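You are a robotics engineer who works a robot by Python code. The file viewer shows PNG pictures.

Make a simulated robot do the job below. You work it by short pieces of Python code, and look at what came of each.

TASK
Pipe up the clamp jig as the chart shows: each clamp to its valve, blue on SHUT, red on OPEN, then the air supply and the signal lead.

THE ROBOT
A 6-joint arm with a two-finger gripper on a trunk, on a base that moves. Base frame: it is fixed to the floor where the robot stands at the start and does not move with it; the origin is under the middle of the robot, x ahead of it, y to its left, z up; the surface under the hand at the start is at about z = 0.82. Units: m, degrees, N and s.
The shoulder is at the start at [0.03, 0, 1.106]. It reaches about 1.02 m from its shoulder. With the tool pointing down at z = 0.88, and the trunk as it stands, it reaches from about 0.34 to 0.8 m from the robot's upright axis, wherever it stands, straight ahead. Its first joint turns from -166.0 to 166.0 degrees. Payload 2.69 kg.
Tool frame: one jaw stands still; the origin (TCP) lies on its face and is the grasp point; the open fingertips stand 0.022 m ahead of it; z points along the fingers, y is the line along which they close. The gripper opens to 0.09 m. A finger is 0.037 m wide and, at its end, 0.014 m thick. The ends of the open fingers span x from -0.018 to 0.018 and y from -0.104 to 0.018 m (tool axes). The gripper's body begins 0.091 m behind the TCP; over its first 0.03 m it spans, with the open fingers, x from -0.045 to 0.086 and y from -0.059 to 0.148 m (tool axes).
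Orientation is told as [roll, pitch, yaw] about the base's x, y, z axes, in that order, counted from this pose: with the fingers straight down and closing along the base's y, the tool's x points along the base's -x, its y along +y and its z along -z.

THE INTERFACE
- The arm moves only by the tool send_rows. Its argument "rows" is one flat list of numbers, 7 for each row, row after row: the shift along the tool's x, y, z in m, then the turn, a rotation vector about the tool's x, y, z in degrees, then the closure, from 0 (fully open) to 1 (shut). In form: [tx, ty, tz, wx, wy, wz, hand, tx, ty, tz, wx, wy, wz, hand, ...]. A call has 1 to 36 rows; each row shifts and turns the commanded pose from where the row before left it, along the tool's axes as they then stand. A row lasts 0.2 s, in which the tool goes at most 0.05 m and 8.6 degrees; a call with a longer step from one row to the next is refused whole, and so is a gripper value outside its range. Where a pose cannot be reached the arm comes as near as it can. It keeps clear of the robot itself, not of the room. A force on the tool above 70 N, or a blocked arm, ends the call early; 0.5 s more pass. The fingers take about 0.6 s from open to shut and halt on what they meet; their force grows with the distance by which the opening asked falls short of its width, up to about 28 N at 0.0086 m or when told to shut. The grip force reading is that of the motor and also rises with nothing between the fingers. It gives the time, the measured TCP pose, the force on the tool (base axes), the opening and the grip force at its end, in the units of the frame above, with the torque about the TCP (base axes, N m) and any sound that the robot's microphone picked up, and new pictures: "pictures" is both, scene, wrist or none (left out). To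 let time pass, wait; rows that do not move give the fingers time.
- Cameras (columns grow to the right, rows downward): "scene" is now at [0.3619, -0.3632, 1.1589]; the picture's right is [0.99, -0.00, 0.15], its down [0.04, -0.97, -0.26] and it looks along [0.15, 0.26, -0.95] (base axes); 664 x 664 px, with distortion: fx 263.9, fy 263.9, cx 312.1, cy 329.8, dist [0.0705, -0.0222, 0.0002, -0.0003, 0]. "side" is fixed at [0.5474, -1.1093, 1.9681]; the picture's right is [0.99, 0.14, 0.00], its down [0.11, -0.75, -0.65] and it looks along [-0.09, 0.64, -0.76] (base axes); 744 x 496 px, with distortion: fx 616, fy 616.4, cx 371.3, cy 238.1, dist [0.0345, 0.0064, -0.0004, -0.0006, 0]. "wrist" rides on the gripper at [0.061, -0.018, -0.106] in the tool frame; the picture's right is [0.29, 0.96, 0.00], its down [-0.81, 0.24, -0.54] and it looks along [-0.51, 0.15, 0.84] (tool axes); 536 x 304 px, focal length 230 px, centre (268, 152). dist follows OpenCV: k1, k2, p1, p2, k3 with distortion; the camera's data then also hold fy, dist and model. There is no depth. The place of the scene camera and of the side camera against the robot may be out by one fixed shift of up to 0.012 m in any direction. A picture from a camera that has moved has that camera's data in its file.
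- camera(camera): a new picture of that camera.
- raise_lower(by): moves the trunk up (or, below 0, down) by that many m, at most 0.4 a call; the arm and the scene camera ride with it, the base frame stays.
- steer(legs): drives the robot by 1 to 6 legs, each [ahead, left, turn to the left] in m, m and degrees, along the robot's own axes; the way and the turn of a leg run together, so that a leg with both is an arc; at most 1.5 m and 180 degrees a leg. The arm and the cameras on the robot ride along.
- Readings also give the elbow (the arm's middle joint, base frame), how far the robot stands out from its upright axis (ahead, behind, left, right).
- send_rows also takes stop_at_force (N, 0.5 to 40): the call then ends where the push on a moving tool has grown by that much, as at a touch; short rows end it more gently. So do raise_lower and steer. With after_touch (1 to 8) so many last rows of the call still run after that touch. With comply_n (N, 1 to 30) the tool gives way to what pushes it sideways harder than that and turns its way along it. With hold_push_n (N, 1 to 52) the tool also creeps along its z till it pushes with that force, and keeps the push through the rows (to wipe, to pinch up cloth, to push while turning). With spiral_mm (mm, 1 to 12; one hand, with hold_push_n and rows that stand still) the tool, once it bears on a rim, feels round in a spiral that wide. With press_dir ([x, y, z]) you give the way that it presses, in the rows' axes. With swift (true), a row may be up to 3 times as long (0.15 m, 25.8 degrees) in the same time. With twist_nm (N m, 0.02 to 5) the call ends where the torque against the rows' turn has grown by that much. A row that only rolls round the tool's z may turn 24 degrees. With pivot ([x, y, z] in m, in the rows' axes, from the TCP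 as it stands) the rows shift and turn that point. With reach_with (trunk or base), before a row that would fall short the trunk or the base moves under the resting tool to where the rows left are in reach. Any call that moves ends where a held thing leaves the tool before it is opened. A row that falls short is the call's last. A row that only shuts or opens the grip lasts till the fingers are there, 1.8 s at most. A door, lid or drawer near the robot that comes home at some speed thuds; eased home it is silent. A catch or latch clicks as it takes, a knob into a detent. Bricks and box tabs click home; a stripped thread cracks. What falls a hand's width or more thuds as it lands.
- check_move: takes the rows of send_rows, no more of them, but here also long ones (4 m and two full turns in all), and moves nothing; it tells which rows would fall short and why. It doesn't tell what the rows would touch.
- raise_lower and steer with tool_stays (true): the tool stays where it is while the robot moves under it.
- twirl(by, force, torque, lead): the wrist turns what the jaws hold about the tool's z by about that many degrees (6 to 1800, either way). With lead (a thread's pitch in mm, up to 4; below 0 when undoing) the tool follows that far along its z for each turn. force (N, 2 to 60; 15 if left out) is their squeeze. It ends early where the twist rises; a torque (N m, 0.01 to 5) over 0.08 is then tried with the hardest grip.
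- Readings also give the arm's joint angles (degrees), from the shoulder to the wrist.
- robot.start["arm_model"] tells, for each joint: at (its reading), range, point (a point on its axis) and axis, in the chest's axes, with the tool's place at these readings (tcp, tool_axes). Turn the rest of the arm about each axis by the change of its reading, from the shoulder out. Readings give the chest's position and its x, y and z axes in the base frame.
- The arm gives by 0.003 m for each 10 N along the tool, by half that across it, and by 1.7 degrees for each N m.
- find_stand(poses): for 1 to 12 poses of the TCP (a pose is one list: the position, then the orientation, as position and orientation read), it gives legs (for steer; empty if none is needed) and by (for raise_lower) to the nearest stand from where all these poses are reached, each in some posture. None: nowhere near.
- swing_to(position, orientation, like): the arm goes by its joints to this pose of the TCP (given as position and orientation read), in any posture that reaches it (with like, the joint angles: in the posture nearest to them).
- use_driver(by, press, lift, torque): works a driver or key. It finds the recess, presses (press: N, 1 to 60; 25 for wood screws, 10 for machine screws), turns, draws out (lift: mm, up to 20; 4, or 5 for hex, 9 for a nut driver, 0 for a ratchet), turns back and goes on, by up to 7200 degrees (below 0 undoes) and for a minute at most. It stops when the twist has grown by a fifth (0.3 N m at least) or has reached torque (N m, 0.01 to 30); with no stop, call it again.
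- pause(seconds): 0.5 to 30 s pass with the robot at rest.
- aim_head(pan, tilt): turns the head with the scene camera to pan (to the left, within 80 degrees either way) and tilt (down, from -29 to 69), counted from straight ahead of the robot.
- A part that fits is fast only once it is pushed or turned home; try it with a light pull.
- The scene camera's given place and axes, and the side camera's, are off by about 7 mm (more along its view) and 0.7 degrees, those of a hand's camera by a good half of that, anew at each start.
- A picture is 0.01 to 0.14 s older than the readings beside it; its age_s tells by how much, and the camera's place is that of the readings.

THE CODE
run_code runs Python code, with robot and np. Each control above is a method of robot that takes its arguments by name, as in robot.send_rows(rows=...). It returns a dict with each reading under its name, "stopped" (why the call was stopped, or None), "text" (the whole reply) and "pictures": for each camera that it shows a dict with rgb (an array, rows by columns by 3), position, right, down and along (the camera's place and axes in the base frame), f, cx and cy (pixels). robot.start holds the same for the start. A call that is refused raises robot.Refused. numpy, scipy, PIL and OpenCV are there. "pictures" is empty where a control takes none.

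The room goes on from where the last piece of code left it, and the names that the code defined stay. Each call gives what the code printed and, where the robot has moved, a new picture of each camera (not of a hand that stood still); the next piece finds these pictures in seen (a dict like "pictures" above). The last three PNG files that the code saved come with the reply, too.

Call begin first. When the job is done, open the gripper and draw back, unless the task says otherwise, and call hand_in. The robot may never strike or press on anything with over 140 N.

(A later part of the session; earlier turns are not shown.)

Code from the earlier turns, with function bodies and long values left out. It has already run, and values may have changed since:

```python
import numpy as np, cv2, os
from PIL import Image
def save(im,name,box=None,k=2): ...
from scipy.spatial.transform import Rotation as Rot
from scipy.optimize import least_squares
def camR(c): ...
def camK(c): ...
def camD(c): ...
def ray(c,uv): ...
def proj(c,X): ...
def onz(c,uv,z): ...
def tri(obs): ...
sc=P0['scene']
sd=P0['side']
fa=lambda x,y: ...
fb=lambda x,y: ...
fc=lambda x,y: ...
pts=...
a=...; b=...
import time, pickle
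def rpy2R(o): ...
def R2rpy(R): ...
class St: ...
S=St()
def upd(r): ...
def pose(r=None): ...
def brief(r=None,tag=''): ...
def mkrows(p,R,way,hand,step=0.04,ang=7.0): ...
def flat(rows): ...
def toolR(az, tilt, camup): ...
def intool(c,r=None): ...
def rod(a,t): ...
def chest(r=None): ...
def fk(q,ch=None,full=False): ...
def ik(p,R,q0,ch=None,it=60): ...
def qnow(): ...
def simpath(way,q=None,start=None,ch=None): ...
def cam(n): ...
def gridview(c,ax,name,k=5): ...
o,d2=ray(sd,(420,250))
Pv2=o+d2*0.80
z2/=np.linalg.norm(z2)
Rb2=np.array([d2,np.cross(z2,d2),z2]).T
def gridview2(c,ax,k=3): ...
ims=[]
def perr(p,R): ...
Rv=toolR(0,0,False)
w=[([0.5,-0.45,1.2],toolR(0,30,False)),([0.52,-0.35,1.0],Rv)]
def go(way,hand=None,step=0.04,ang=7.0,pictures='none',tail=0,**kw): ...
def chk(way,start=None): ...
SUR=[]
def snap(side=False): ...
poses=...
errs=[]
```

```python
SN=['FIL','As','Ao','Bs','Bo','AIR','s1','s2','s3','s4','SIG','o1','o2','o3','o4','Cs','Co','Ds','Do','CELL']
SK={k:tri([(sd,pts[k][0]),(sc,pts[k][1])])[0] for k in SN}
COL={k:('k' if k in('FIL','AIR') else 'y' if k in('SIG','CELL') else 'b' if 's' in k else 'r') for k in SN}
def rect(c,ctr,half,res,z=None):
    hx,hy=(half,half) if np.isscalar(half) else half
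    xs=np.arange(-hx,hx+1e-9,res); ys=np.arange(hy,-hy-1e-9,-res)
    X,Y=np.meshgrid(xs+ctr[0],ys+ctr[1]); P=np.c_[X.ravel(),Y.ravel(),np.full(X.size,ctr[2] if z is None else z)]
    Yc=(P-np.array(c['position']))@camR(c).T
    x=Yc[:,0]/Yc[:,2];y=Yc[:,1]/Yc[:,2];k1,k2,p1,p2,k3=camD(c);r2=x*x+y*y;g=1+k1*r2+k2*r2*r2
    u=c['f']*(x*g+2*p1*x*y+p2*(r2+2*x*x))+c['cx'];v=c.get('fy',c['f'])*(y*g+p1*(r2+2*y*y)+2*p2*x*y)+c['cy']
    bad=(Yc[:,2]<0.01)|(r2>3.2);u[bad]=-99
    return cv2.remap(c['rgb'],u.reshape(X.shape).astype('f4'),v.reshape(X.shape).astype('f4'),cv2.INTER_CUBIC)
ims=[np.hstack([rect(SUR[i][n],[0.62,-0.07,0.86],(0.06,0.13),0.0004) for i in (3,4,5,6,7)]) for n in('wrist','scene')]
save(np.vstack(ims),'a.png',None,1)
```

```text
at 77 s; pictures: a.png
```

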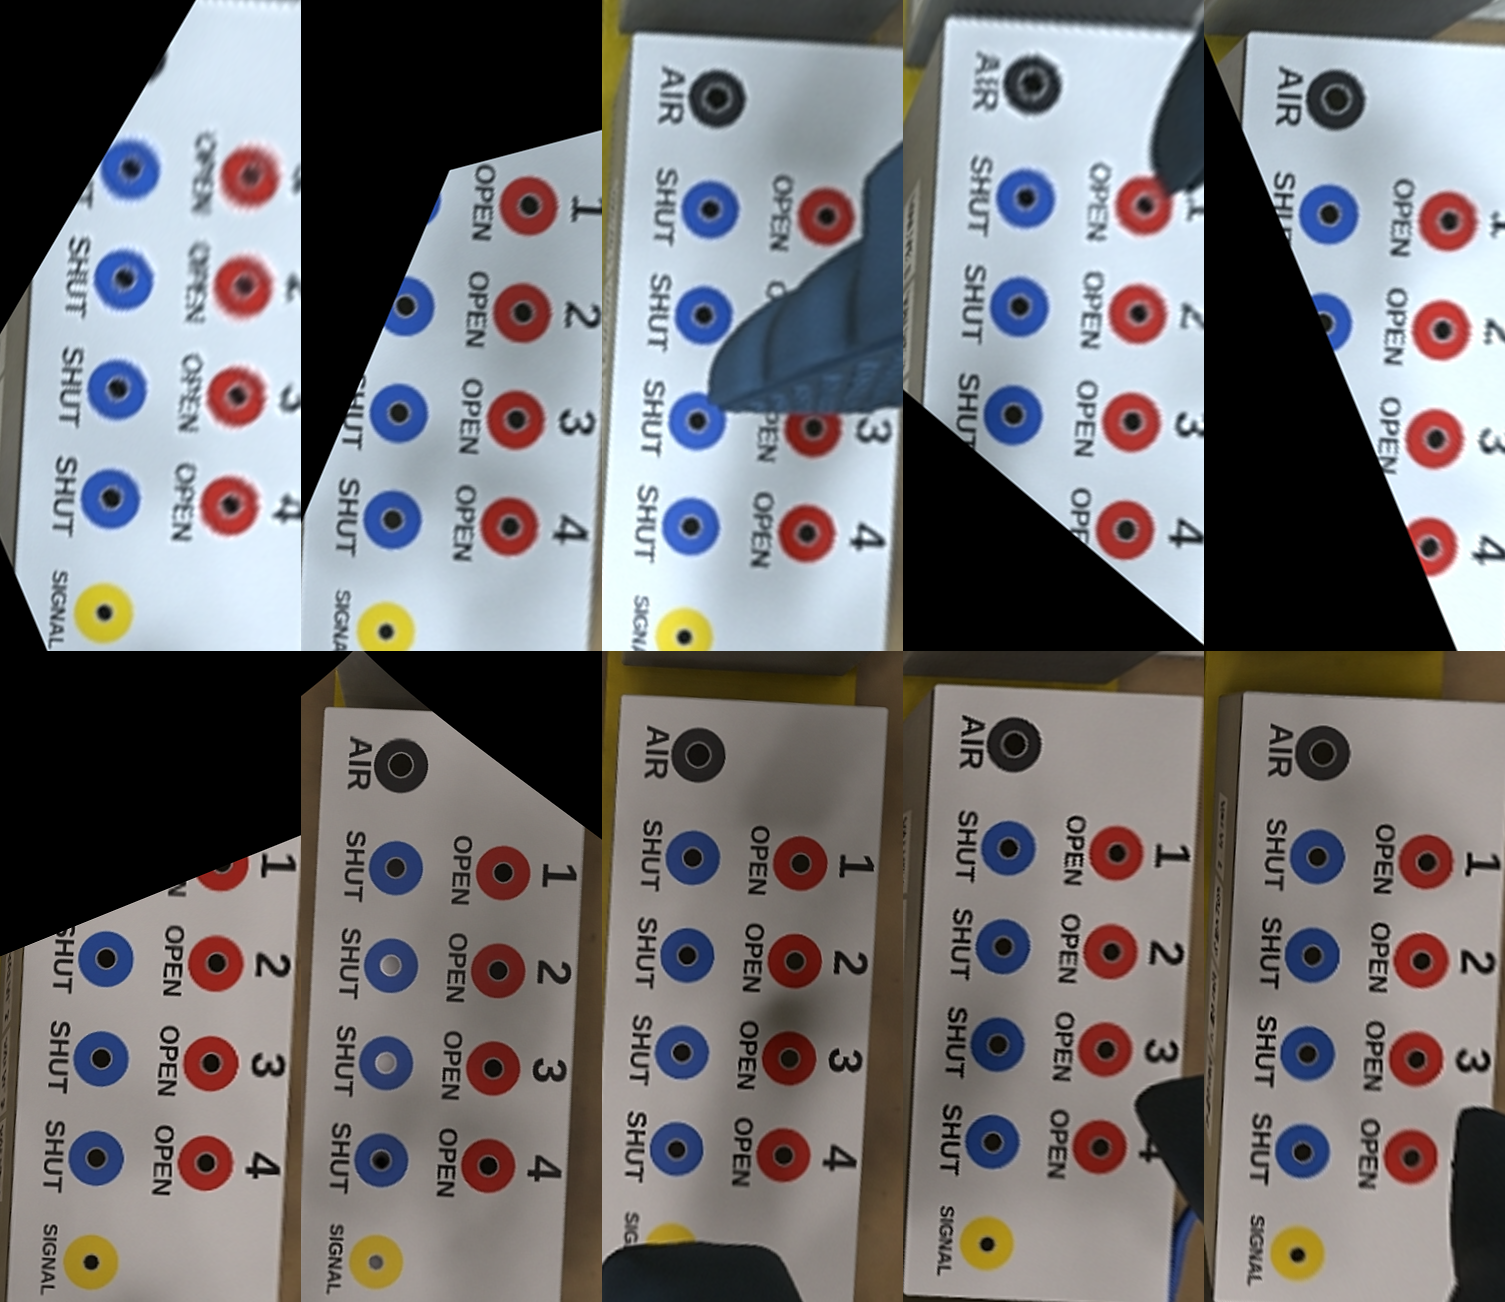

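```python
from scipy import ndimage as ndi
def colmask(im,col):
    f=im.astype(float)+3; r,g,b=f[...,0],f[...,1],f[...,2]
    if col=='r': return (r>1.7*g)&(r>1.7*b)
    if col=='b': return (b>1.55*r)&(b>1.25*g)&(b>50)
    if col=='y': return (r>1.6*b)&(g>1.5*b)&(g>0.72*r)
    w=np.percentile(f.mean(2),85); return f.mean(2)<0.5*w
def circfit(P):
    A=np.c_[2*P,np.ones(len(P))];s=np.linalg.lstsq(A,(P**2).sum(1),rcond=None)[0];return s[:2],np.sqrt(s[2]+s[0]**2+s[1]**2)
def findring(c,X,col,half=0.03,tol=0.016,frac=0.8):
    res=0.0003; im=rect(c,X,half,res); m=ndi.binary_fill_holes(ndi.binary_opening(colmask(im,col),iterations=3))
    L,n=ndi.label(m); best=None; c0=half/res
    for i in range(1,n+1):
        yy,xx=np.nonzero(L==i); a=len(xx)*res*res
        if not 2.4e-4<a<5.5e-4: continue
        d=np.hypot(xx.mean()-c0,yy.mean()-c0)*res
        if d<tol and (best is None or d<best[0]): best=(d,xx.mean(),yy.mean(),np.sqrt(len(xx)/np.pi))
    if best is None: return None
    _,x,y,r=best; ch={'r':1,'b':0,'y':2,'k':1}[col]; g=ndi.gaussian_filter(im[...,ch].astype(float),1.0)
    P=[]
    rr=np.arange(r-7,r+7,0.25)
    for a in np.linspace(0,2*np.pi,72,endpoint=False):
        v=ndi.map_coordinates(g,[y+rr*np.sin(a),x+rr*np.cos(a)],order=1); dv=np.gradient(v); j=dv.argmax()
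        if v[-1]-v[0]>15 and 2<j<len(rr)-3:
            w=np.clip(dv-0.5*dv[j],0,None); q=(w@rr)/w.sum(); P.append([x+q*np.cos(a),y+q*np.sin(a)])
    P=np.array(P)
    if len(P)<72*frac: return None
    k=np.ones(len(P),bool)
    for it in range(4):
        cc,r=circfit(P[k]); e=np.abs(np.linalg.norm(P-cc,axis=1)-r); k=e<max(1.2,1.5*np.median(e))
    if (e<2).sum()<72*frac: return None
    Xr=np.array([X[0]-half+cc[0]*res,X[1]+half-cc[1]*res,X[2]])
    return proj(c,Xr)[0],Xr,r*res
for k in SN: SK[k][2]=0.868
OBS=[]
for i,d in enumerate(SUR):
    for n in('wrist','scene'):
        for k in SN:
            f=findring(d[n],SK[k],COL[k])
            if f is not None: OBS.append((i,n,k,f[0],f[2]))
print(len(OBS),sum(o[1]=='wrist' for o in OBS))
def corr(c,x,shift=np.zeros(3)):
    R=camR(c); c2=dict(c); c2['position']=np.array(c['position'])+R.T@x[:3]+shift
    R2=Rot.from_rotvec(x[3:6]).as_matrix()@R; c2['right'],c2['down'],c2['along']=R2
    if len(x)>6:
        c2['f']=c['f']*(1+x[6]); c2['fy']=c.get('fy',c['f'])*(1+x[6])
    return c2
def bundle(OBS,SUR):
    def res(x,w=True):
        out=[]; cs={}
        for i,n,k,uv,_ in OBS:
            if (i,n) not in cs: cs[i,n]=corr(SUR[i][n],x[:7]) if n=='wrist' else corr(SUR[i][n],x[7:14],x[14:17])
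            c=cs[i,n]; X=x[17+3*SN.index(k):][:3]; Y=np.array([c['right'],c['down'],c['along']])@(X-c['position'])
            a,b=Y[:2]/Y[2];k1,k2,p1,p2,_=camD(c);r2=a*a+b*b;g=1+k1*r2+k2*r2*r2
            out+=[c['f']*(a*g+2*p1*a*b+p2*(r2+2*a*a))+c['cx']-uv[0],c['fy']*(b*g+p1*(r2+2*b*b)+2*p2*a*b)+c['cy']-uv[1]]
        return np.r_[out,x[6]/0.003,x[13]/0.003,x[14:17]/0.01,(x[17:]-x0[17:])/0.05]
    x0=np.r_[np.zeros(17),np.concatenate([SK[k] for k in SN])]
    s=least_squares(res,x0,loss='soft_l1',f_scale=0.7,x_scale=0.01)
    return s.x,res(s.x)[:2*len(OBS)].reshape(-1,2)
t=time.time();xb,rs=bundle(OBS,SUR);print(time.time()-t)
print('wrist',xb[:7],'scene',xb[7:14],xb[14:17])
print(np.sqrt((rs**2).mean()),np.median(np.abs(rs)))
for j,k in enumerate(SN): print(k,xb[17+3*j:20+3*j],sum(o[2]==k for o in OBS))
for i in range(len(SUR)):
    print(i,[(n,rs[[o[0]==i and o[1]==n for o in OBS]].mean(0).round(2)) for n in('wrist','scene') if any(o[0]==i and o[1]==n for o in OBS)])
```

```text
180 55
7.094234228134155
wrist [ 0.0015 -0.0003  0.003   0.0012 -0.0031  0.0051 -0.0006] scene [-0.0017 -0.0003 -0.0128  0.009   0.0055 -0.0012  0.0002] [ 0.0028 -0.0072  0.004 ]
0.3719238727685871 0.10104528359519804
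FIL [0.6185 0.3266 0.8714] 5
As [0.6128 0.2299 0.8716] 10
Ao [0.611  0.1937 0.8716] 13
Bs [0.6073 0.1249 0.8716] 16
Bo [0.6054 0.089  0.8715] 17
AIR [0.6014 0.0142 0.8716] 12
s1 [ 0.5994 -0.0279  0.8713] 10
s2 [ 0.5972 -0.0679  0.8713] 10
s3 [ 0.5951 -0.108   0.8713] 10
s4 [ 0.5927 -0.1477  0.8715] 12
SIG [ 0.5904 -0.1896  0.8715] 10
o1 [ 0.6435 -0.0304  0.871 ] 8
o2 [ 0.6413 -0.0704  0.8711] 8
o3 [ 0.6392 -0.1105  0.8711] 5
o4 [ 0.6365 -0.1501  0.8715] 6
Cs [ 0.586  -0.2643  0.8716] 8
Co [ 0.584  -0.3004  0.8712] 4
Ds [ 0.5804 -0.3693  0.8712] 6
Do [ 0.5784 -0.4054  0.8714] 7
CELL [ 0.5733 -0.5022  0.8715] 3
0 [('wrist', array([ 0.17, -0.34])), ('scene', array([0.12, 0.18]))]
1 [('wrist', array([-1.11,  1.43])), ('scene', array([-0.16, -0.06]))]
2 [('scene', array([-0.18,  0.06]))]
3 [('wrist', array([ 0.93, -0.54])), ('scene', array([-0.03, -0.08]))]
4 [('scene', array([-0.08,  0.03]))]
5 [('wrist', array([-0.18,  0.24])), ('scene', array([0.1 , 0.12]))]
6 [('wrist', array([0.51, 0.11])), ('scene', array([-0.01,  0.08]))]
7 [('wrist', array([-0.23, -0.19])), ('scene', array([ 0.03, -0.07]))]
8 [('wrist', array([-1.48,  0.1 ])), ('scene', array([ 0.08, -0.05]))]
9 [('wrist', array([-0.17,  0.08])), ('scene', array([0.03, 0.1 ]))]
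10 [('wrist', array([0.26, 0.24])), ('scene', array([-0.06, -0.02]))]
11 [('wrist', array([-0.33,  0.37])), ('scene', array([0.01, 0.04]))]
12 [('wrist', array([-0.18,  0.19])), ('scene', array([-0.  , -0.04]))]
13 [('wrist', array([ 0.8 , -1.04])), ('scene', array([ 0.04, -0.04]))]
14 [('wrist', array([-0.11,  0.53])), ('scene', array([-0.17, -0.29]))]
15 [('wrist', array([-0.37, -0.04])), ('scene', array([0.04, 0.36]))]
at 77 s; pictures: none, as the robot has not moved
```

```python
for j,k in enumerate(SN): SK[k]=xb[17+3*j:20+3*j].copy(); SK[k][2]=0.8714
XW,XS,XSH=xb[:7].copy(),xb[7:14].copy(),xb[14:17].copy()
so=[]
for k in SN:
    f=findring(sd,SK[k]+[0.0,0.01,0],COL[k],tol=0.02,frac=0.6)
    so.append(f[0] if f is not None and np.linalg.norm(f[0]-pts[k][0])<1.5 else np.array(pts[k][0]))
so=np.array(so)
f=lambda x:np.r_[(proj(corr(sd,x),[SK[k] for k in SN])-so).ravel(),x[:3]/0.03,x[3:]/0.03]
XD=least_squares(f,np.zeros(6),x_scale=0.01).x; print(XD,np.abs(f(XD)).max())
def C(c,n): return corr(c,XW) if n=='wrist' else corr(c,XS,XSH) if n=='scene' else corr(c,XD)
def topview(c,x0,x1,y0,y1,z,res=0.001,grid=0.05):
    im=rect(c,[(x0+x1)/2,(y0+y1)/2,z],((x1-x0)/2,(y1-y0)/2),res).copy()
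    for x in np.arange(np.ceil(x0/grid-1e-6)*grid,x1,grid):
        u=int(round((x-x0)/res)); cv2.putText(im,'%.2f'%x,(u-14,12),0,0.38,(255,255,255),1)
        for y in np.arange(np.ceil(y0/grid-1e-6)*grid,y1,grid):
            v=int(round((y1-y)/res)); cv2.drawMarker(im,(u,v),(0,255,0),0,5,1)
    for y in np.arange(np.ceil(y0/grid-1e-6)*grid,y1,grid): cv2.putText(im,'%.2f'%y,(0,int((y1-y)/res)+4),0,0.38,(255,255,255),1)
    return im
for k in ['bluetipA','bluetipB','ytip','rtip','screw']: print(k,tri([(C(sd,'side'),pts[k][0]),(C(sc,'scene'),pts[k][1])]))
Image.fromarray(topview(C(SUR[15]['side'],'side'),0.18,0.92,-0.76,0.66,0.827,0.001)).save('a.png')
```

```text
[-0.0051  0.0035 -0.006  -0.0033  0.001  -0.0077] 0.25775345498878444
bluetipA (array([ 0.4612, -0.6085,  0.8286]), [0.0004, 0.0004])
bluetipB (array([ 0.4999, -0.6098,  0.8277]), [0.0003, 0.0003])
ytip (array([ 0.2943, -0.5669,  0.8281]), [0.0003, 0.0003])
rtip (array([ 0.7554, -0.4882,  0.8269]), [0.0, 0.0])
screw (array([ 0.5402, -0.5653,  0.8304]), [0.0001, 0.0001])
at 77 s; pictures: a.png
```

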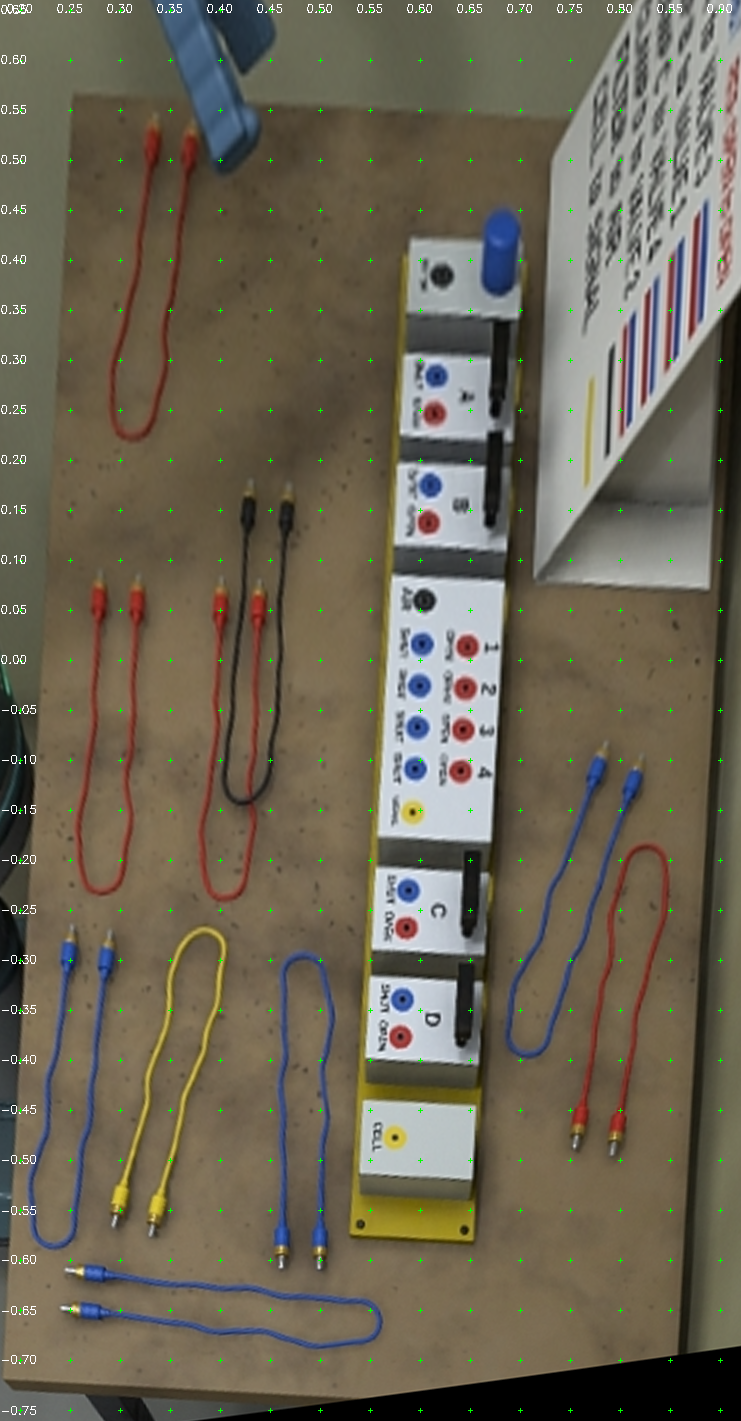

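```python
class Abort(Exception): pass
_go=go
def go(way,hand=None,check=True,**kw):
    if check:
        t=chk(way)
        if 'every row is in reach' not in t: raise Abort(t)
    return _go(way,hand,**kw)
brief()
w=[([0.45,0.15,1.05],Rv),([0.44,0.06,0.90],Rv)]
print(simpath(w))
go(w,hand=1-0.015/0.09); d1=snap(); brief()
go([([0.44,-0.02,0.89],Rv)]); d2=snap(); brief()
a=topview(C(d1['scene'],'scene'),0.40,0.49,0.11,0.20,0.8275,0.00012,0.01)
b=topview(C(d2['scene'],'scene'),0.38,0.47,0.01,0.10,0.8275,0.00012,0.01)
save(np.hstack([a,b]),'a.png',None,1)
```

```text
t 77.3 p [0.4505, 0.2204, 1.0978] o [-0.4, -34.5, 0.6] F [0.3, 0.7, -1.2] w 0.0903 g 0.0 q [-37.7, 1.3, 0.0, 129.5, 133.5, -28.6, -105.2] 
   >> mean force: [0.0, 0.42, 0.39] | joints allow a turn about the tool's z of: [270.0, -70.0]
{'margin': np.float64(-16.4), 'err': np.float64(0.0), 'jump': np.float64(10.6), 'qs': [array([ -19.,   13.,  116.,  180.,  -51., -161.]), array([  -8.,   26.,  128.,  180.,  -27., -172.])]}
Traceback (most recent call last):
  File "code16", line 12, in <module>
    go(w,hand=1-0.015/0.09); d1=snap(); brief()
    ~~^^^^^^^^^^^^^^^^^^^^^
  File "code16", line 7, in go
    if 'every row is in reach' not in t: raise Abort(t)
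                                         ^^^^^^^^^^^^^^
Abort: would fall short: row 1, 2 (row 1: joint 4 at its end (1 is at the shoulder); short by 0.043 m and 18.0 degrees; another posture of the arm reaches the last pose; with reach_with the robot looks for a place from which the rows are in reach)
at 77 s; pictures: scene, wrist, side
```

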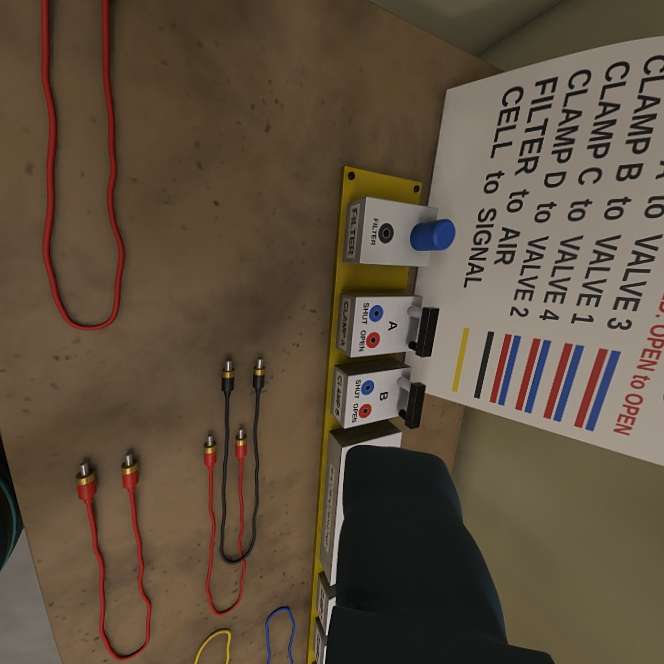

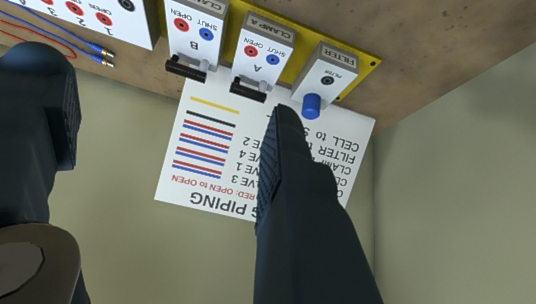

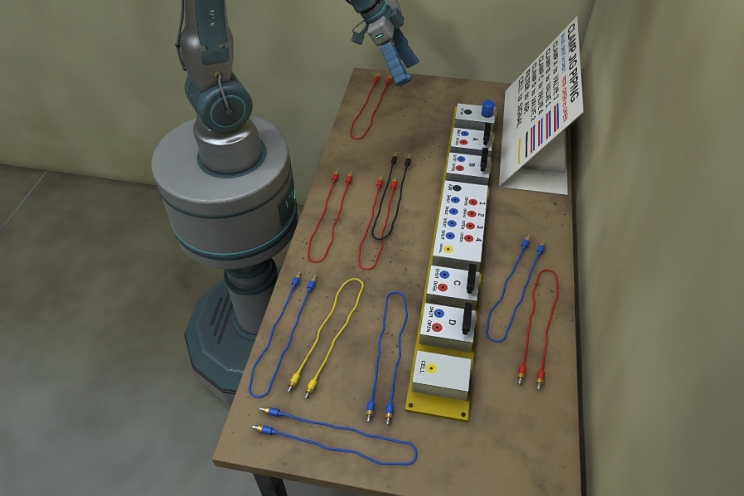

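```python
def q7(q): return [float(q[0]),float(q[1]),0.0]+[float(x) for x in q[2:]]
def swing(p,R,q):
    r=upd(robot.swing_to(position=[float(x) for x in p],orientation=[float(x) for x in R2rpy(R)],like=q7(q)))
    S.cmd=(np.array(p,float),R)
    if r['stopped'] or np.linalg.norm(perr(p,R)[0])>8: S.cmd=pose()
    return r
swing([0.45,0.15,1.13],Rv,[-19,13,110,0,55,19]); brief()
go([([0.44,0.06,0.90],Rv)],hand=1-0.015/0.09); d1=snap(); brief()
go([([0.44,-0.02,0.89],Rv)]); d2=snap(); brief()
a=topview(C(d1['scene'],'scene'),0.40,0.49,0.11,0.20,0.8275,0.00012,0.01)
b=topview(C(d2['scene'],'scene'),0.38,0.47,0.01,0.10,0.8275,0.00012,0.01)
save(np.hstack([a,b]),'a.png',None,1)
```

```text
t 81.1 p [0.4501, 0.1498, 1.1296] o [0.1, 0.0, 0.0] F [-0.7, -0.4, -0.2] w 0.0903 g 0.0 q [-19.6, 7.4, 0.0, 109.5, 0.0, 63.1, 19.6] 
 t 84.3 p [0.4409, 0.06, 0.8989] o [0.1, -0.1, 0.1] F [-0.4, 0.6, 0.1] w 0.0153 g 0.1 q [-8.3, 25.3, 0.0, 128.2, 0.1, 26.3, 8.1] 
   >> mean force: [-0.04, -0.24, 0.47] | joints allow a turn about the tool's z of: [160.0, -180.0]
 t 85.9 p [0.4386, -0.0197, 0.8889] o [0.1, 0.1, 0.2] F [-0.7, 0.5, -0.1] w 0.0153 g 0.0 q [2.8, 26.1, 0.0, 129.1, 0.1, 24.5, -3.1] 
   >> mean force: [0.05, 0.0, 0.36] | joints allow a turn about the tool's z of: [170.0, -170.0]
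at 86 s; pictures: scene, wrist, side, a.png
```

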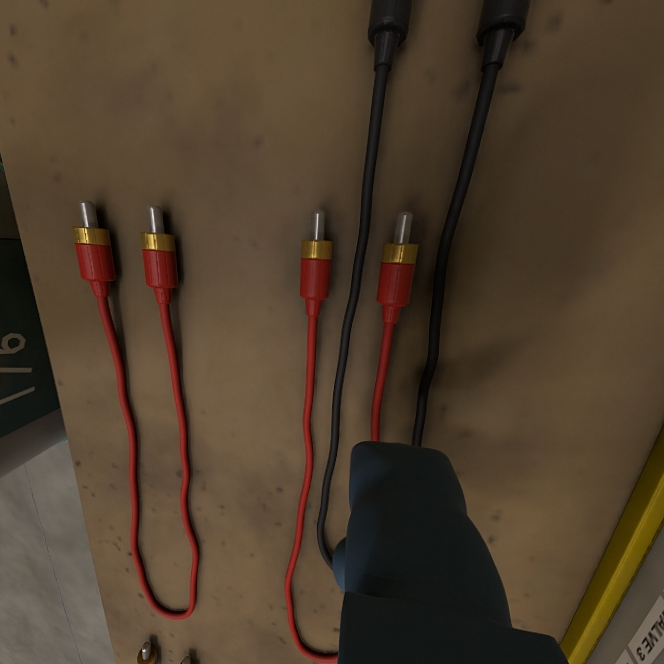

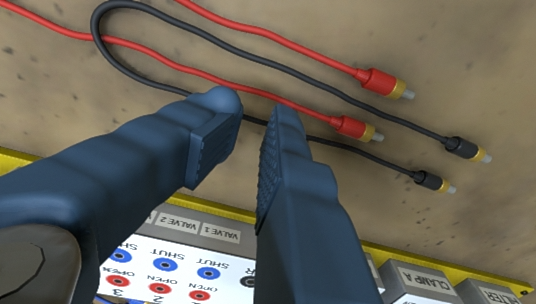

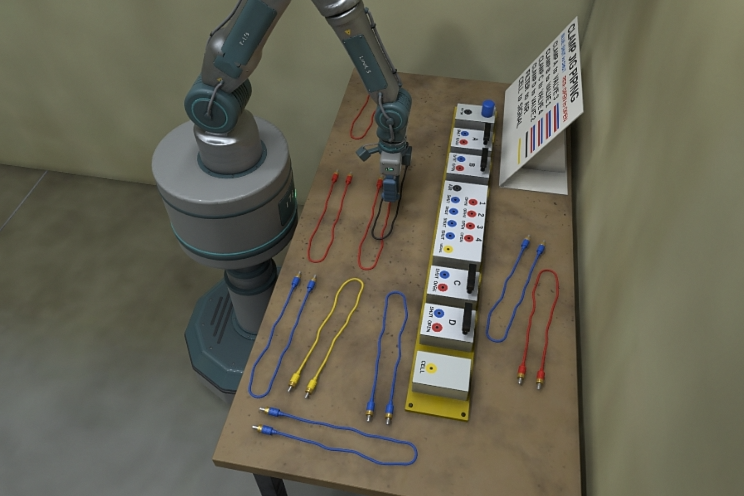

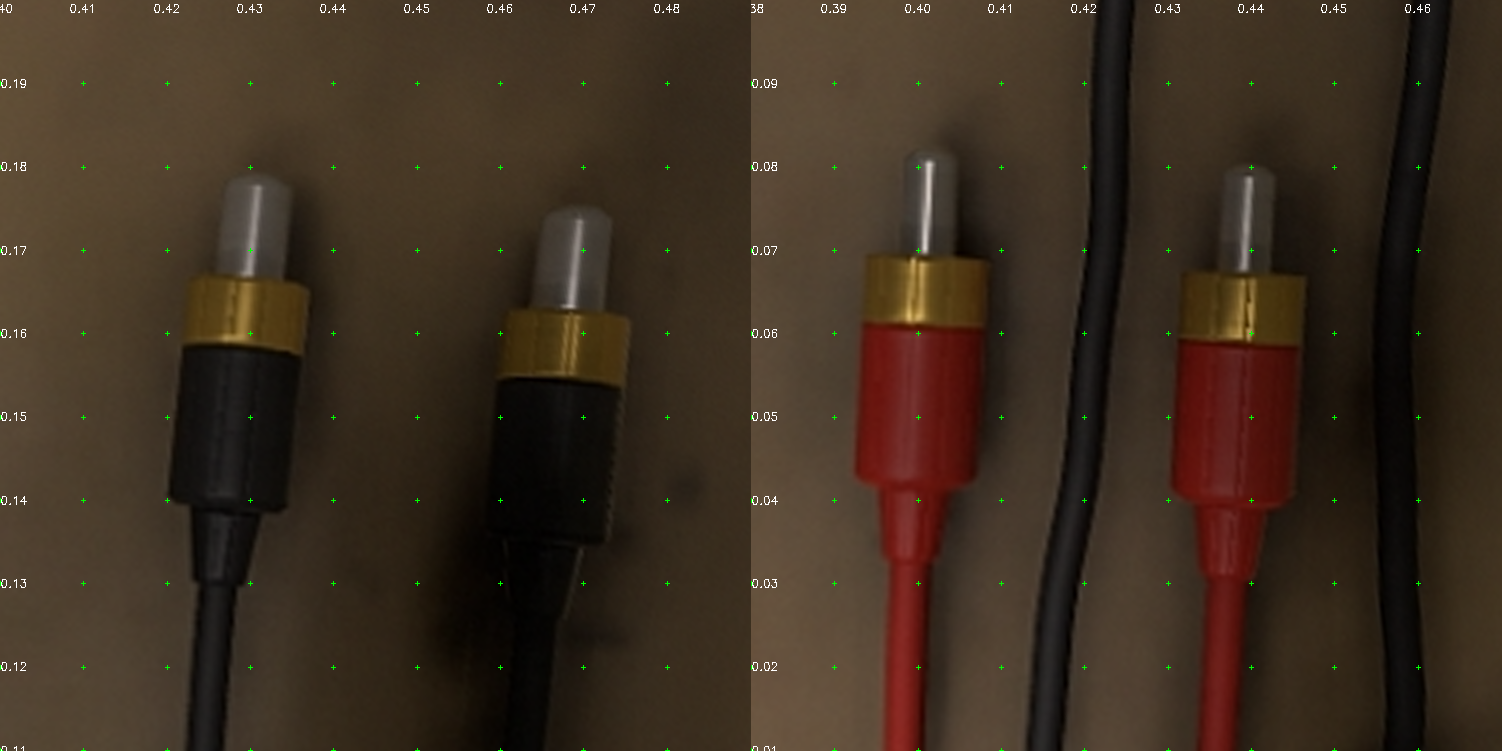

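```python
TZ=0.82
JD=np.radians(-3.12); JM=np.array([[np.cos(JD),-np.sin(JD),0],[np.sin(JD),np.cos(JD),0],[0,0,1]]); JO=np.array([SK['s2'][0],SK['s2'][1],0])
def toj(P): return (np.array(P)-JO)@JM
print({k:toj(SK[k])[:2].round(4) for k in SN})
def boxpts(x0,x1,y0,y1,z0,z1,s=0.012):
    g=[np.linspace(a,b,max(2,int(np.ceil((b-a)/s))+1)) for a,b in((x0,x1),(y0,y1),(z0,z1))]
    return np.array(np.meshgrid(*g)).reshape(3,-1).T
def headpts(pan,tilt):
    Q=Rot.from_euler('y',pan,degrees=True).as_matrix()@Rot.from_euler('x',tilt,degrees=True).as_matrix()
    return boxpts(-0.035,0.035,0.0,0.042,0.025,0.097,0.02)@Q.T+[0,0.087,-0.16]
def bodypts():
    pan,tilt=S.r['head pan, tilt']
    cyl=[[0.036*np.cos(a),0.036*np.sin(a),z] for a in np.arange(0,6.28,0.5) for z in(-0.115,-0.15,-0.2)]
    return np.vstack([boxpts(-.024,.024,-.062,.025,-.135,-.085,.02),boxpts(-.046,-.02,-.016,.016,-.125,-.088,.02),cyl,
      boxpts(.05,.086,-.036,-.002,-.13,-.096,.02),boxpts(-.012,.012,.03,.098,-.172,-.148,.024),headpts(pan,tilt)])
def envboxes():
    B=[]
    j=lambda k:toj(SK[k])
    B.append(('jig',[-0.04,j('CELL')[1]-0.04,0.8],[0.085,j('FIL')[1]+0.04,0.8714]))
    for c in 'ABCD': B.append(('bar'+c,[0.052,j(c+'o')[1]-0.02,0.8],[0.082,j(c+'s')[1]+0.02,0.915]))
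    B.append(('knob',[0.04,j('FIL')[1]-0.02,0.8],[0.08,j('FIL')[1]+0.02,0.925]))
    for i in range(8): B.append(('chart',[0.105+0.025*i,0.14,0.8],[0.4,0.58,0.82+0.035*(i+1)]))
    B.append(('wall',[0.305,-2,0],[1,2,3])); B.append(('table',[-0.38,-0.69,0],[0.31,0.62,TZ]))
    return B
ENV=envboxes()
def sdist(P,rad=0):
    Q=toj(P); best=(9,'')
    for n,a,b in ENV:
        d=np.maximum(np.array(a)-Q,Q-np.array(b)); s=np.linalg.norm(np.maximum(d,0),axis=1)+np.minimum(d.max(1),0)-rad
        if s.min()<best[0]: best=(round(float(s.min()),4),n)
    return best
def clear(p,R,q=None,ch=None):
    a=sdist(bodypts()@R.T+p); b=sdist([p-0.238*R[:,2]],0.062)
    if q is not None:
        _,_,pts,_=fk(q,ch,True); b=min(b,sdist(np.linspace(pts[2],pts[4],8),0.055))
    return min(a,b)
def touch(dist=0.03,F=3,d=(0,0,-1),step=0.002):
    p,R=S.cmd
    r=_go([(p+np.array(d)*dist,R)],step=step,stop_at_force=F)
    return r
res=[]
for az,t,up in [(90,0,True),(90,20,True),(90,45,True),(90,70,True)]:
    R=toolR(az,t,up); h=0.022*np.cos(np.radians(t))+0.018*np.sin(np.radians(t)); p=np.array([0.44,0.42,TZ+h])
    print(t,clear(p,R),simpath([(p+[0,0,0.08],R),(p,R)]))
```

```text
{'FIL': array([-0.0002,  0.3951]), 'As': array([-0.0006,  0.2982]), 'Ao': array([-0.0005,  0.262 ]), 'Bs': array([-0.0004,  0.1931]), 'Bo': array([-0.0004,  0.1571]), 'AIR': array([-0.0003,  0.0822]), 's1': array([-0.    ,  0.0401]), 's2': array([0., 0.]), 's3': array([ 0.    , -0.0401]), 's4': array([-0.0001, -0.0799]), 'SIG': array([-0.0002, -0.1218]), 'o1': array([0.0442, 0.04  ]), 'o2': array([ 0.0442, -0.0001]), 'o3': array([ 0.0442, -0.0403]), 'o4': array([ 0.0437, -0.0799]), 'Cs': array([-0.0005, -0.1967]), 'Co': array([-0.0005, -0.2329]), 'Ds': array([-0.0004, -0.3019]), 'Do': array([-0.0004, -0.338 ]), 'CELL':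 array([-0.0002, -0.4349])}
0 (0.0563, 'jig') {'margin': np.float64(17.9), 'err': np.float64(0.0), 'jump': np.float64(6.6), 'qs': [array([-46.,  39.,  95.,   0.,  46., 136.]), array([-46.,  47.,  95.,   0.,  38., 136.])]}
20 (0.0462, 'jig') {'margin': np.float64(18.4), 'err': np.float64(0.0), 'jump': np.float64(5.5), 'qs': [array([-40.,  35., 106.,  32.,  30., 103.]), array([-40.,  43., 107.,  43.,  23.,  91.])]}
45 (0.035, 'jig') {'margin': np.float64(18.9), 'err': np.float64(0.0), 'jump': np.float64(4.9), 'qs': [array([-31.,  36., 116.,  90.,  37.,  41.]), array([-31.,  46., 115., 101.,  38.,  27.])]}
70 (0.0113, 'table') {'margin': np.float64(19.3), 'err': np.float64(0.0), 'jump': np.float64(4.9), 'qs': [array([-26.,  46., 119., 110.,  64.,  15.]), array([-26.,  57., 115., 113.,  67.,   8.])]}
at 86 s; pictures: none, as the robot has not moved
```

```python
go([([0.44,0.0,0.96],Rv),([0.44,0.42,0.96],toolR(90,0,True))])
for az,t,up in [(90,0,True),(90,20,True),(90,45,True),(90,70,True)]:
    R=toolR(az,t,up); h=0.022*np.cos(np.radians(t))+0.018*np.sin(np.radians(t)); p=np.array([0.44,0.42,TZ+h])
    go([(p+[0,0,0.05],R),(p+[0,0,0.014],R)],tail=1)
    r=touch(0.024,3); a=r['position'][2]; F=r['force']; st=r['stopped']
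    r=upd(robot.pause(seconds=0.6)); brief(tag=str(t)); print('   torque',r['wrist_torque'],'z',a,F,st,'z-h',r['position'][2]-h)
    if t==70: dd=snap(True)
    go([(p+[0,0,0.05],R)])
save(dd['side']['rgb'],'a.png',(320,30,480,190),6); save(dd['wrist']['rgb'],'b.png',None,2); save(dd['scene']['rgb'],'c.png',None,1.5)
```

```text
0 t 93.8 p [0.4393, 0.4207, 0.8425] o [0.0, 0.2, -90.1] F [0.7, 1.5, 1.9] w 0.0153 g 0.0 q [-45.7, 46.8, 0.0, 95.6, 0.1, 37.4, 135.7] 
   >> mean force: [0.29, 0.61, 2.26]
   torque [-0.02, -0.05, 0.0] z 0.8425 [0.5, -0.5, 2.0] stopped in row 9: the force on the tool changed by as much as was asked; the commanded pose now lies on the row's line, as far along as the tool got z-h 0.8205
20 t 99.0 p [0.4403, 0.4202, 0.8468] o [-0.2, 19.6, -90.0] F [-0.9, 1.0, 0.9] w 0.0153 g 0.1 q [-39.5, 43.2, 0.0, 106.4, 41.8, 23.1, 91.8] 
   >> mean force: [-0.19, 0.85, 2.02]
   torque [0.02, -0.01, 0.01] z 0.8468 [-0.3, 0.7, 2.9] stopped in row 9: the force on the tool changed by as much as was asked; the commanded pose now lies on the row's line, as far along as the tool got z-h 0.819970399762848
45 t 104.4 p [0.4397, 0.4184, 0.846] o [0.0, 45.3, -89.9] F [0.1, 0.0, 3.1] w 0.0153 g 0.0 q [-31.3, 46.3, 0.0, 115.1, 101.6, 38.4, 25.9] 
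   >> mean force: [0.39, 0.53, 2.06]
   torque [0.04, 0.0, -0.04] z 0.846 [0.0, 0.0, 3.0] stopped in row 10: the force on the tool changed by as much as was asked; the commanded pose now lies on the row's line, as far along as the tool got z-h 0.8177157287525381
70 t 110.0 p [0.4408, 0.4197, 0.8413] o [-0.1, 69.9, -90.0] F [-2.8, 1.0, 2.7] w 0.0153 g 0.2 q [-25.6, 57.4, 0.0, 114.8, 112.8, 66.7, 7.5] 
   >> mean force: [-2.2, 0.25, 2.86]
   torque [0.03, 0.06, 0.05] z 0.8413 [-1.6, 0.2, 2.9] stopped in row 11: the force on the tool changed by as much as was asked; the commanded pose now lies on the row's line, as far along as the tool got z-h 0.816861089672689
at 111 s; pictures: scene, wrist, side, a.png, b.png, c.png
```

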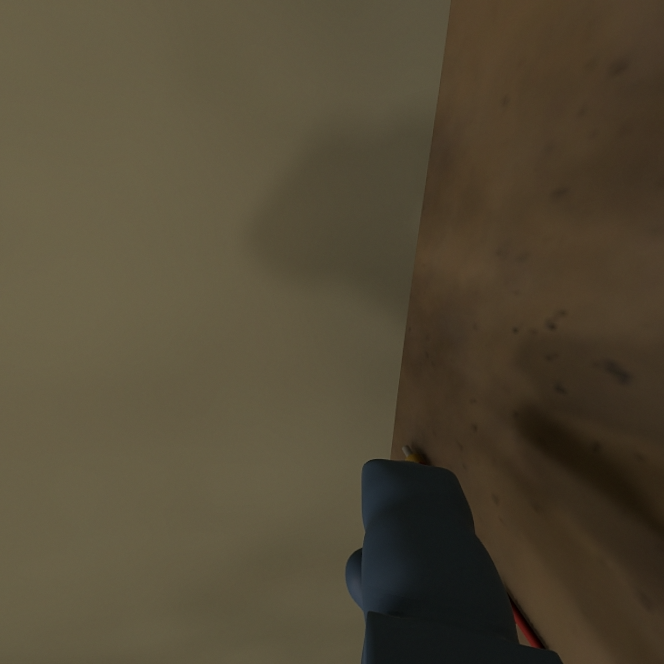

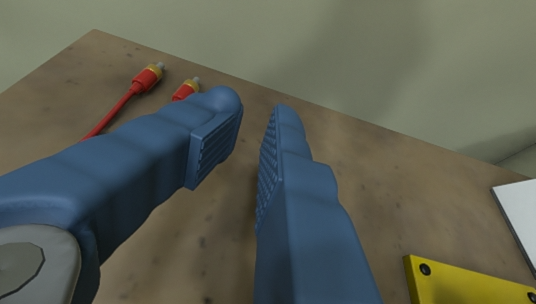

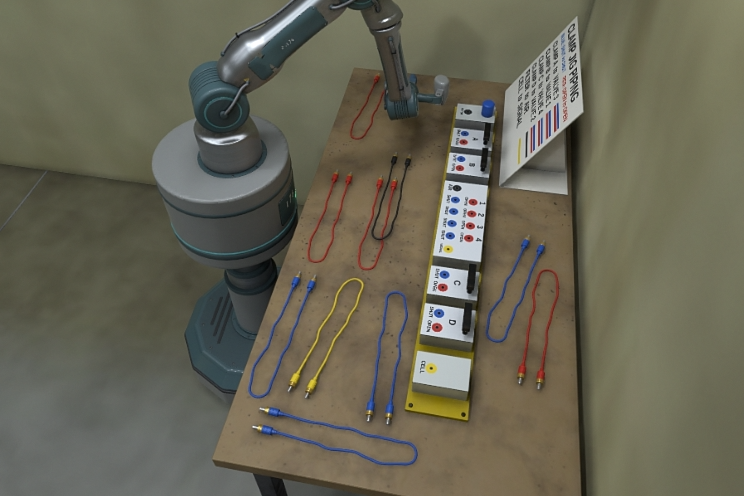

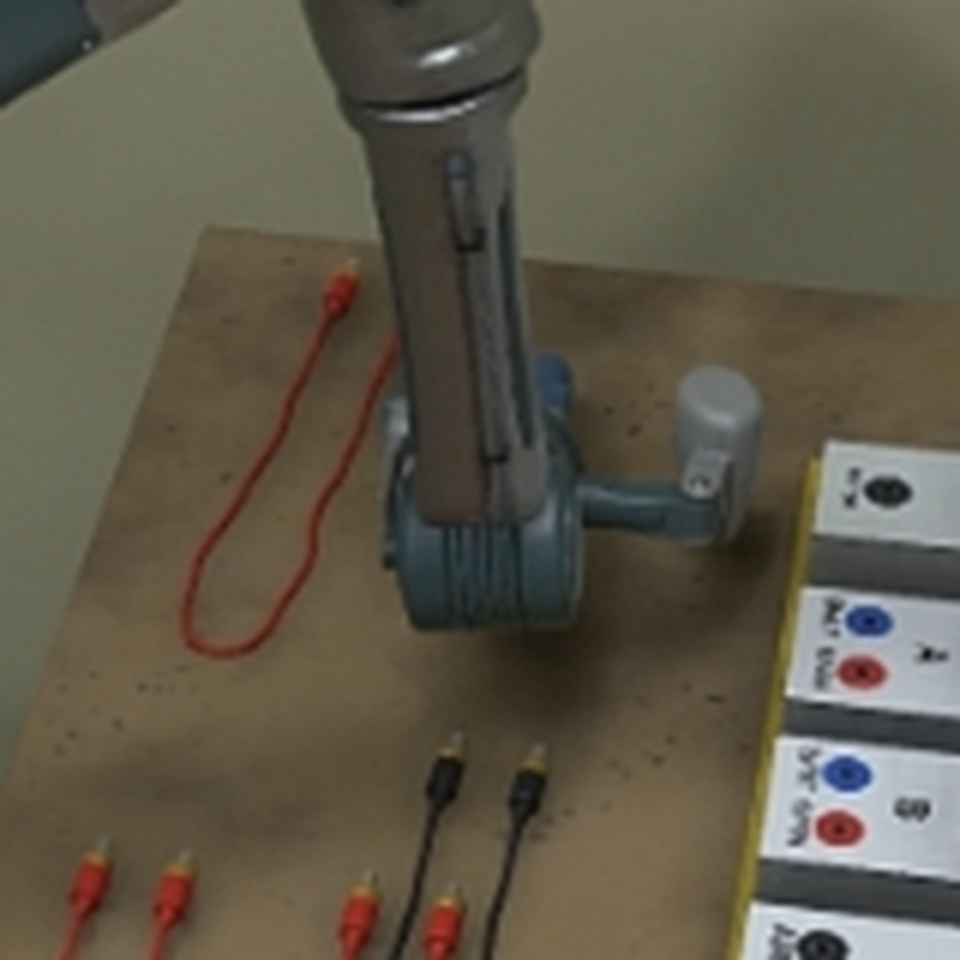

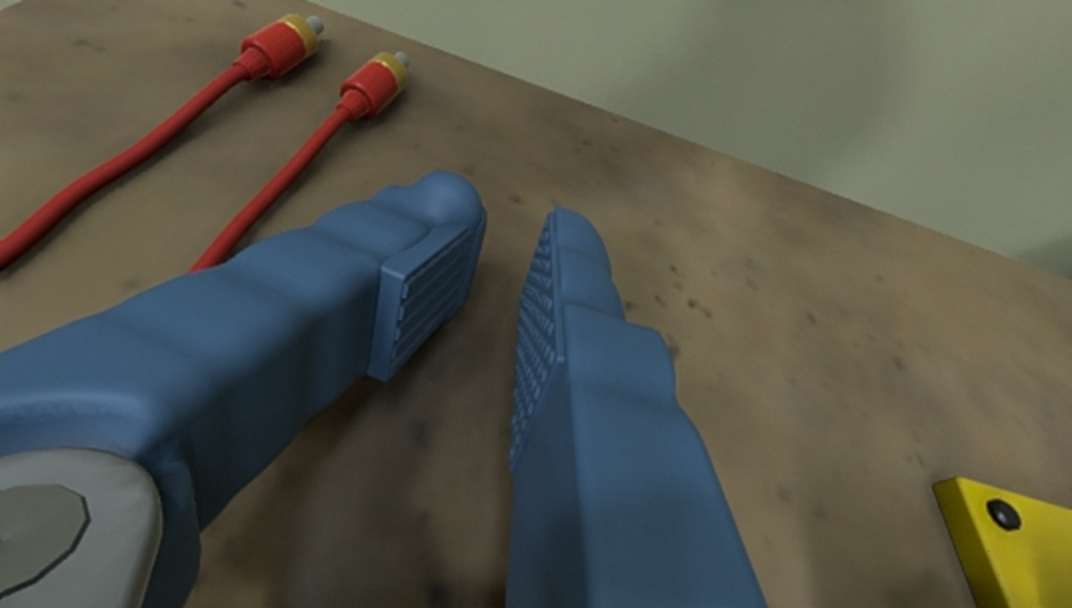

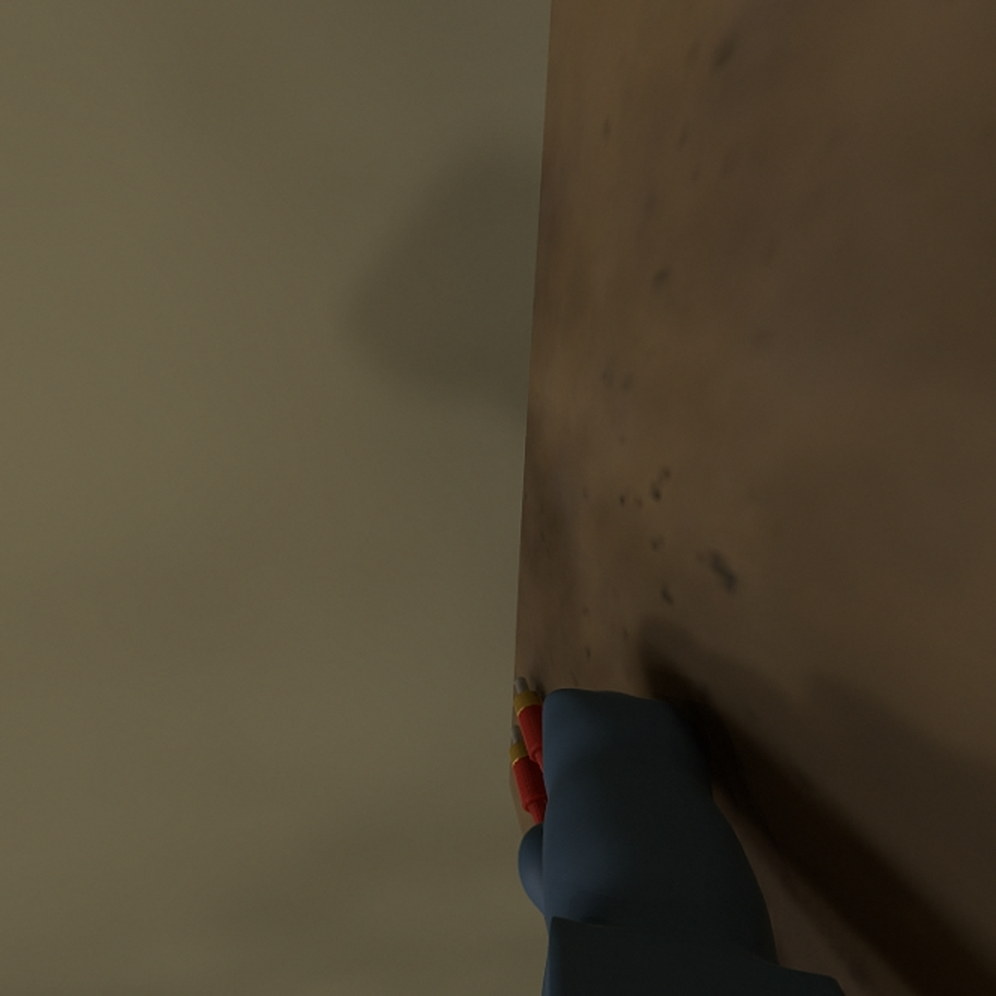

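```python
TZ=0.8205; ENV=envboxes()
def rollR(R,deg): return R@Rot.from_euler('x',deg,degrees=True).as_matrix()
go([([0.44,0.42,0.93],toolR(90,30,True)),([0.46,0.40,0.92],toolR(0,0,False))])
for ro in (15,30,45,60):
    R=rollR(toolR(0,0,False),-ro); n=-R[2]; p=np.array([0.46,0.40,TZ+0.034])
    print(ro,n,clear(p,R))
    go([(p+[0,0,0.04],R),(p+[0,0,0.01],R)],tail=1)
    r=touch(0.03,3); r=upd(robot.pause(seconds=0.6)); n=-pose()[1][2]
    print('   n',n,'h',r['position'][2]-TZ,r['force'],r['wrist_torque'],r['width'])
    go([(p+[0,0,0.04],R)])
```

```text
15 [-0.     -0.2588  0.9659] (0.0982, 'jig')
   n [-0.     -0.2588  0.9659] h 0.021100000000000008 [-0.7, -3.6, 3.9] [-0.08, 0.03, 0.04] 0.0153
30 [-0.    -0.5    0.866] (0.0766, 'table')
   n [ 0.0017 -0.4939  0.8695] h 0.025399999999999978 [0.5, -0.9, 2.2] [-0.1, 0.02, 0.03] 0.0148
45 [-0.     -0.7071  0.7071] (0.0503, 'table')
   n [ 0.0035 -0.7096  0.7046] h 0.031000000000000028 [-0.4, -0.9, -0.7] [0.0, 0.02, -0.02] 0.0151
60 [-0.    -0.866  0.5  ] (0.0228, 'table')
   n [-0.0017 -0.8669  0.4985] h 0.033399999999999985 [0.0, -0.4, 1.5] [-0.05, -0.04, 0.0] 0.0142
at 137 s; pictures: scene, wrist, side
```

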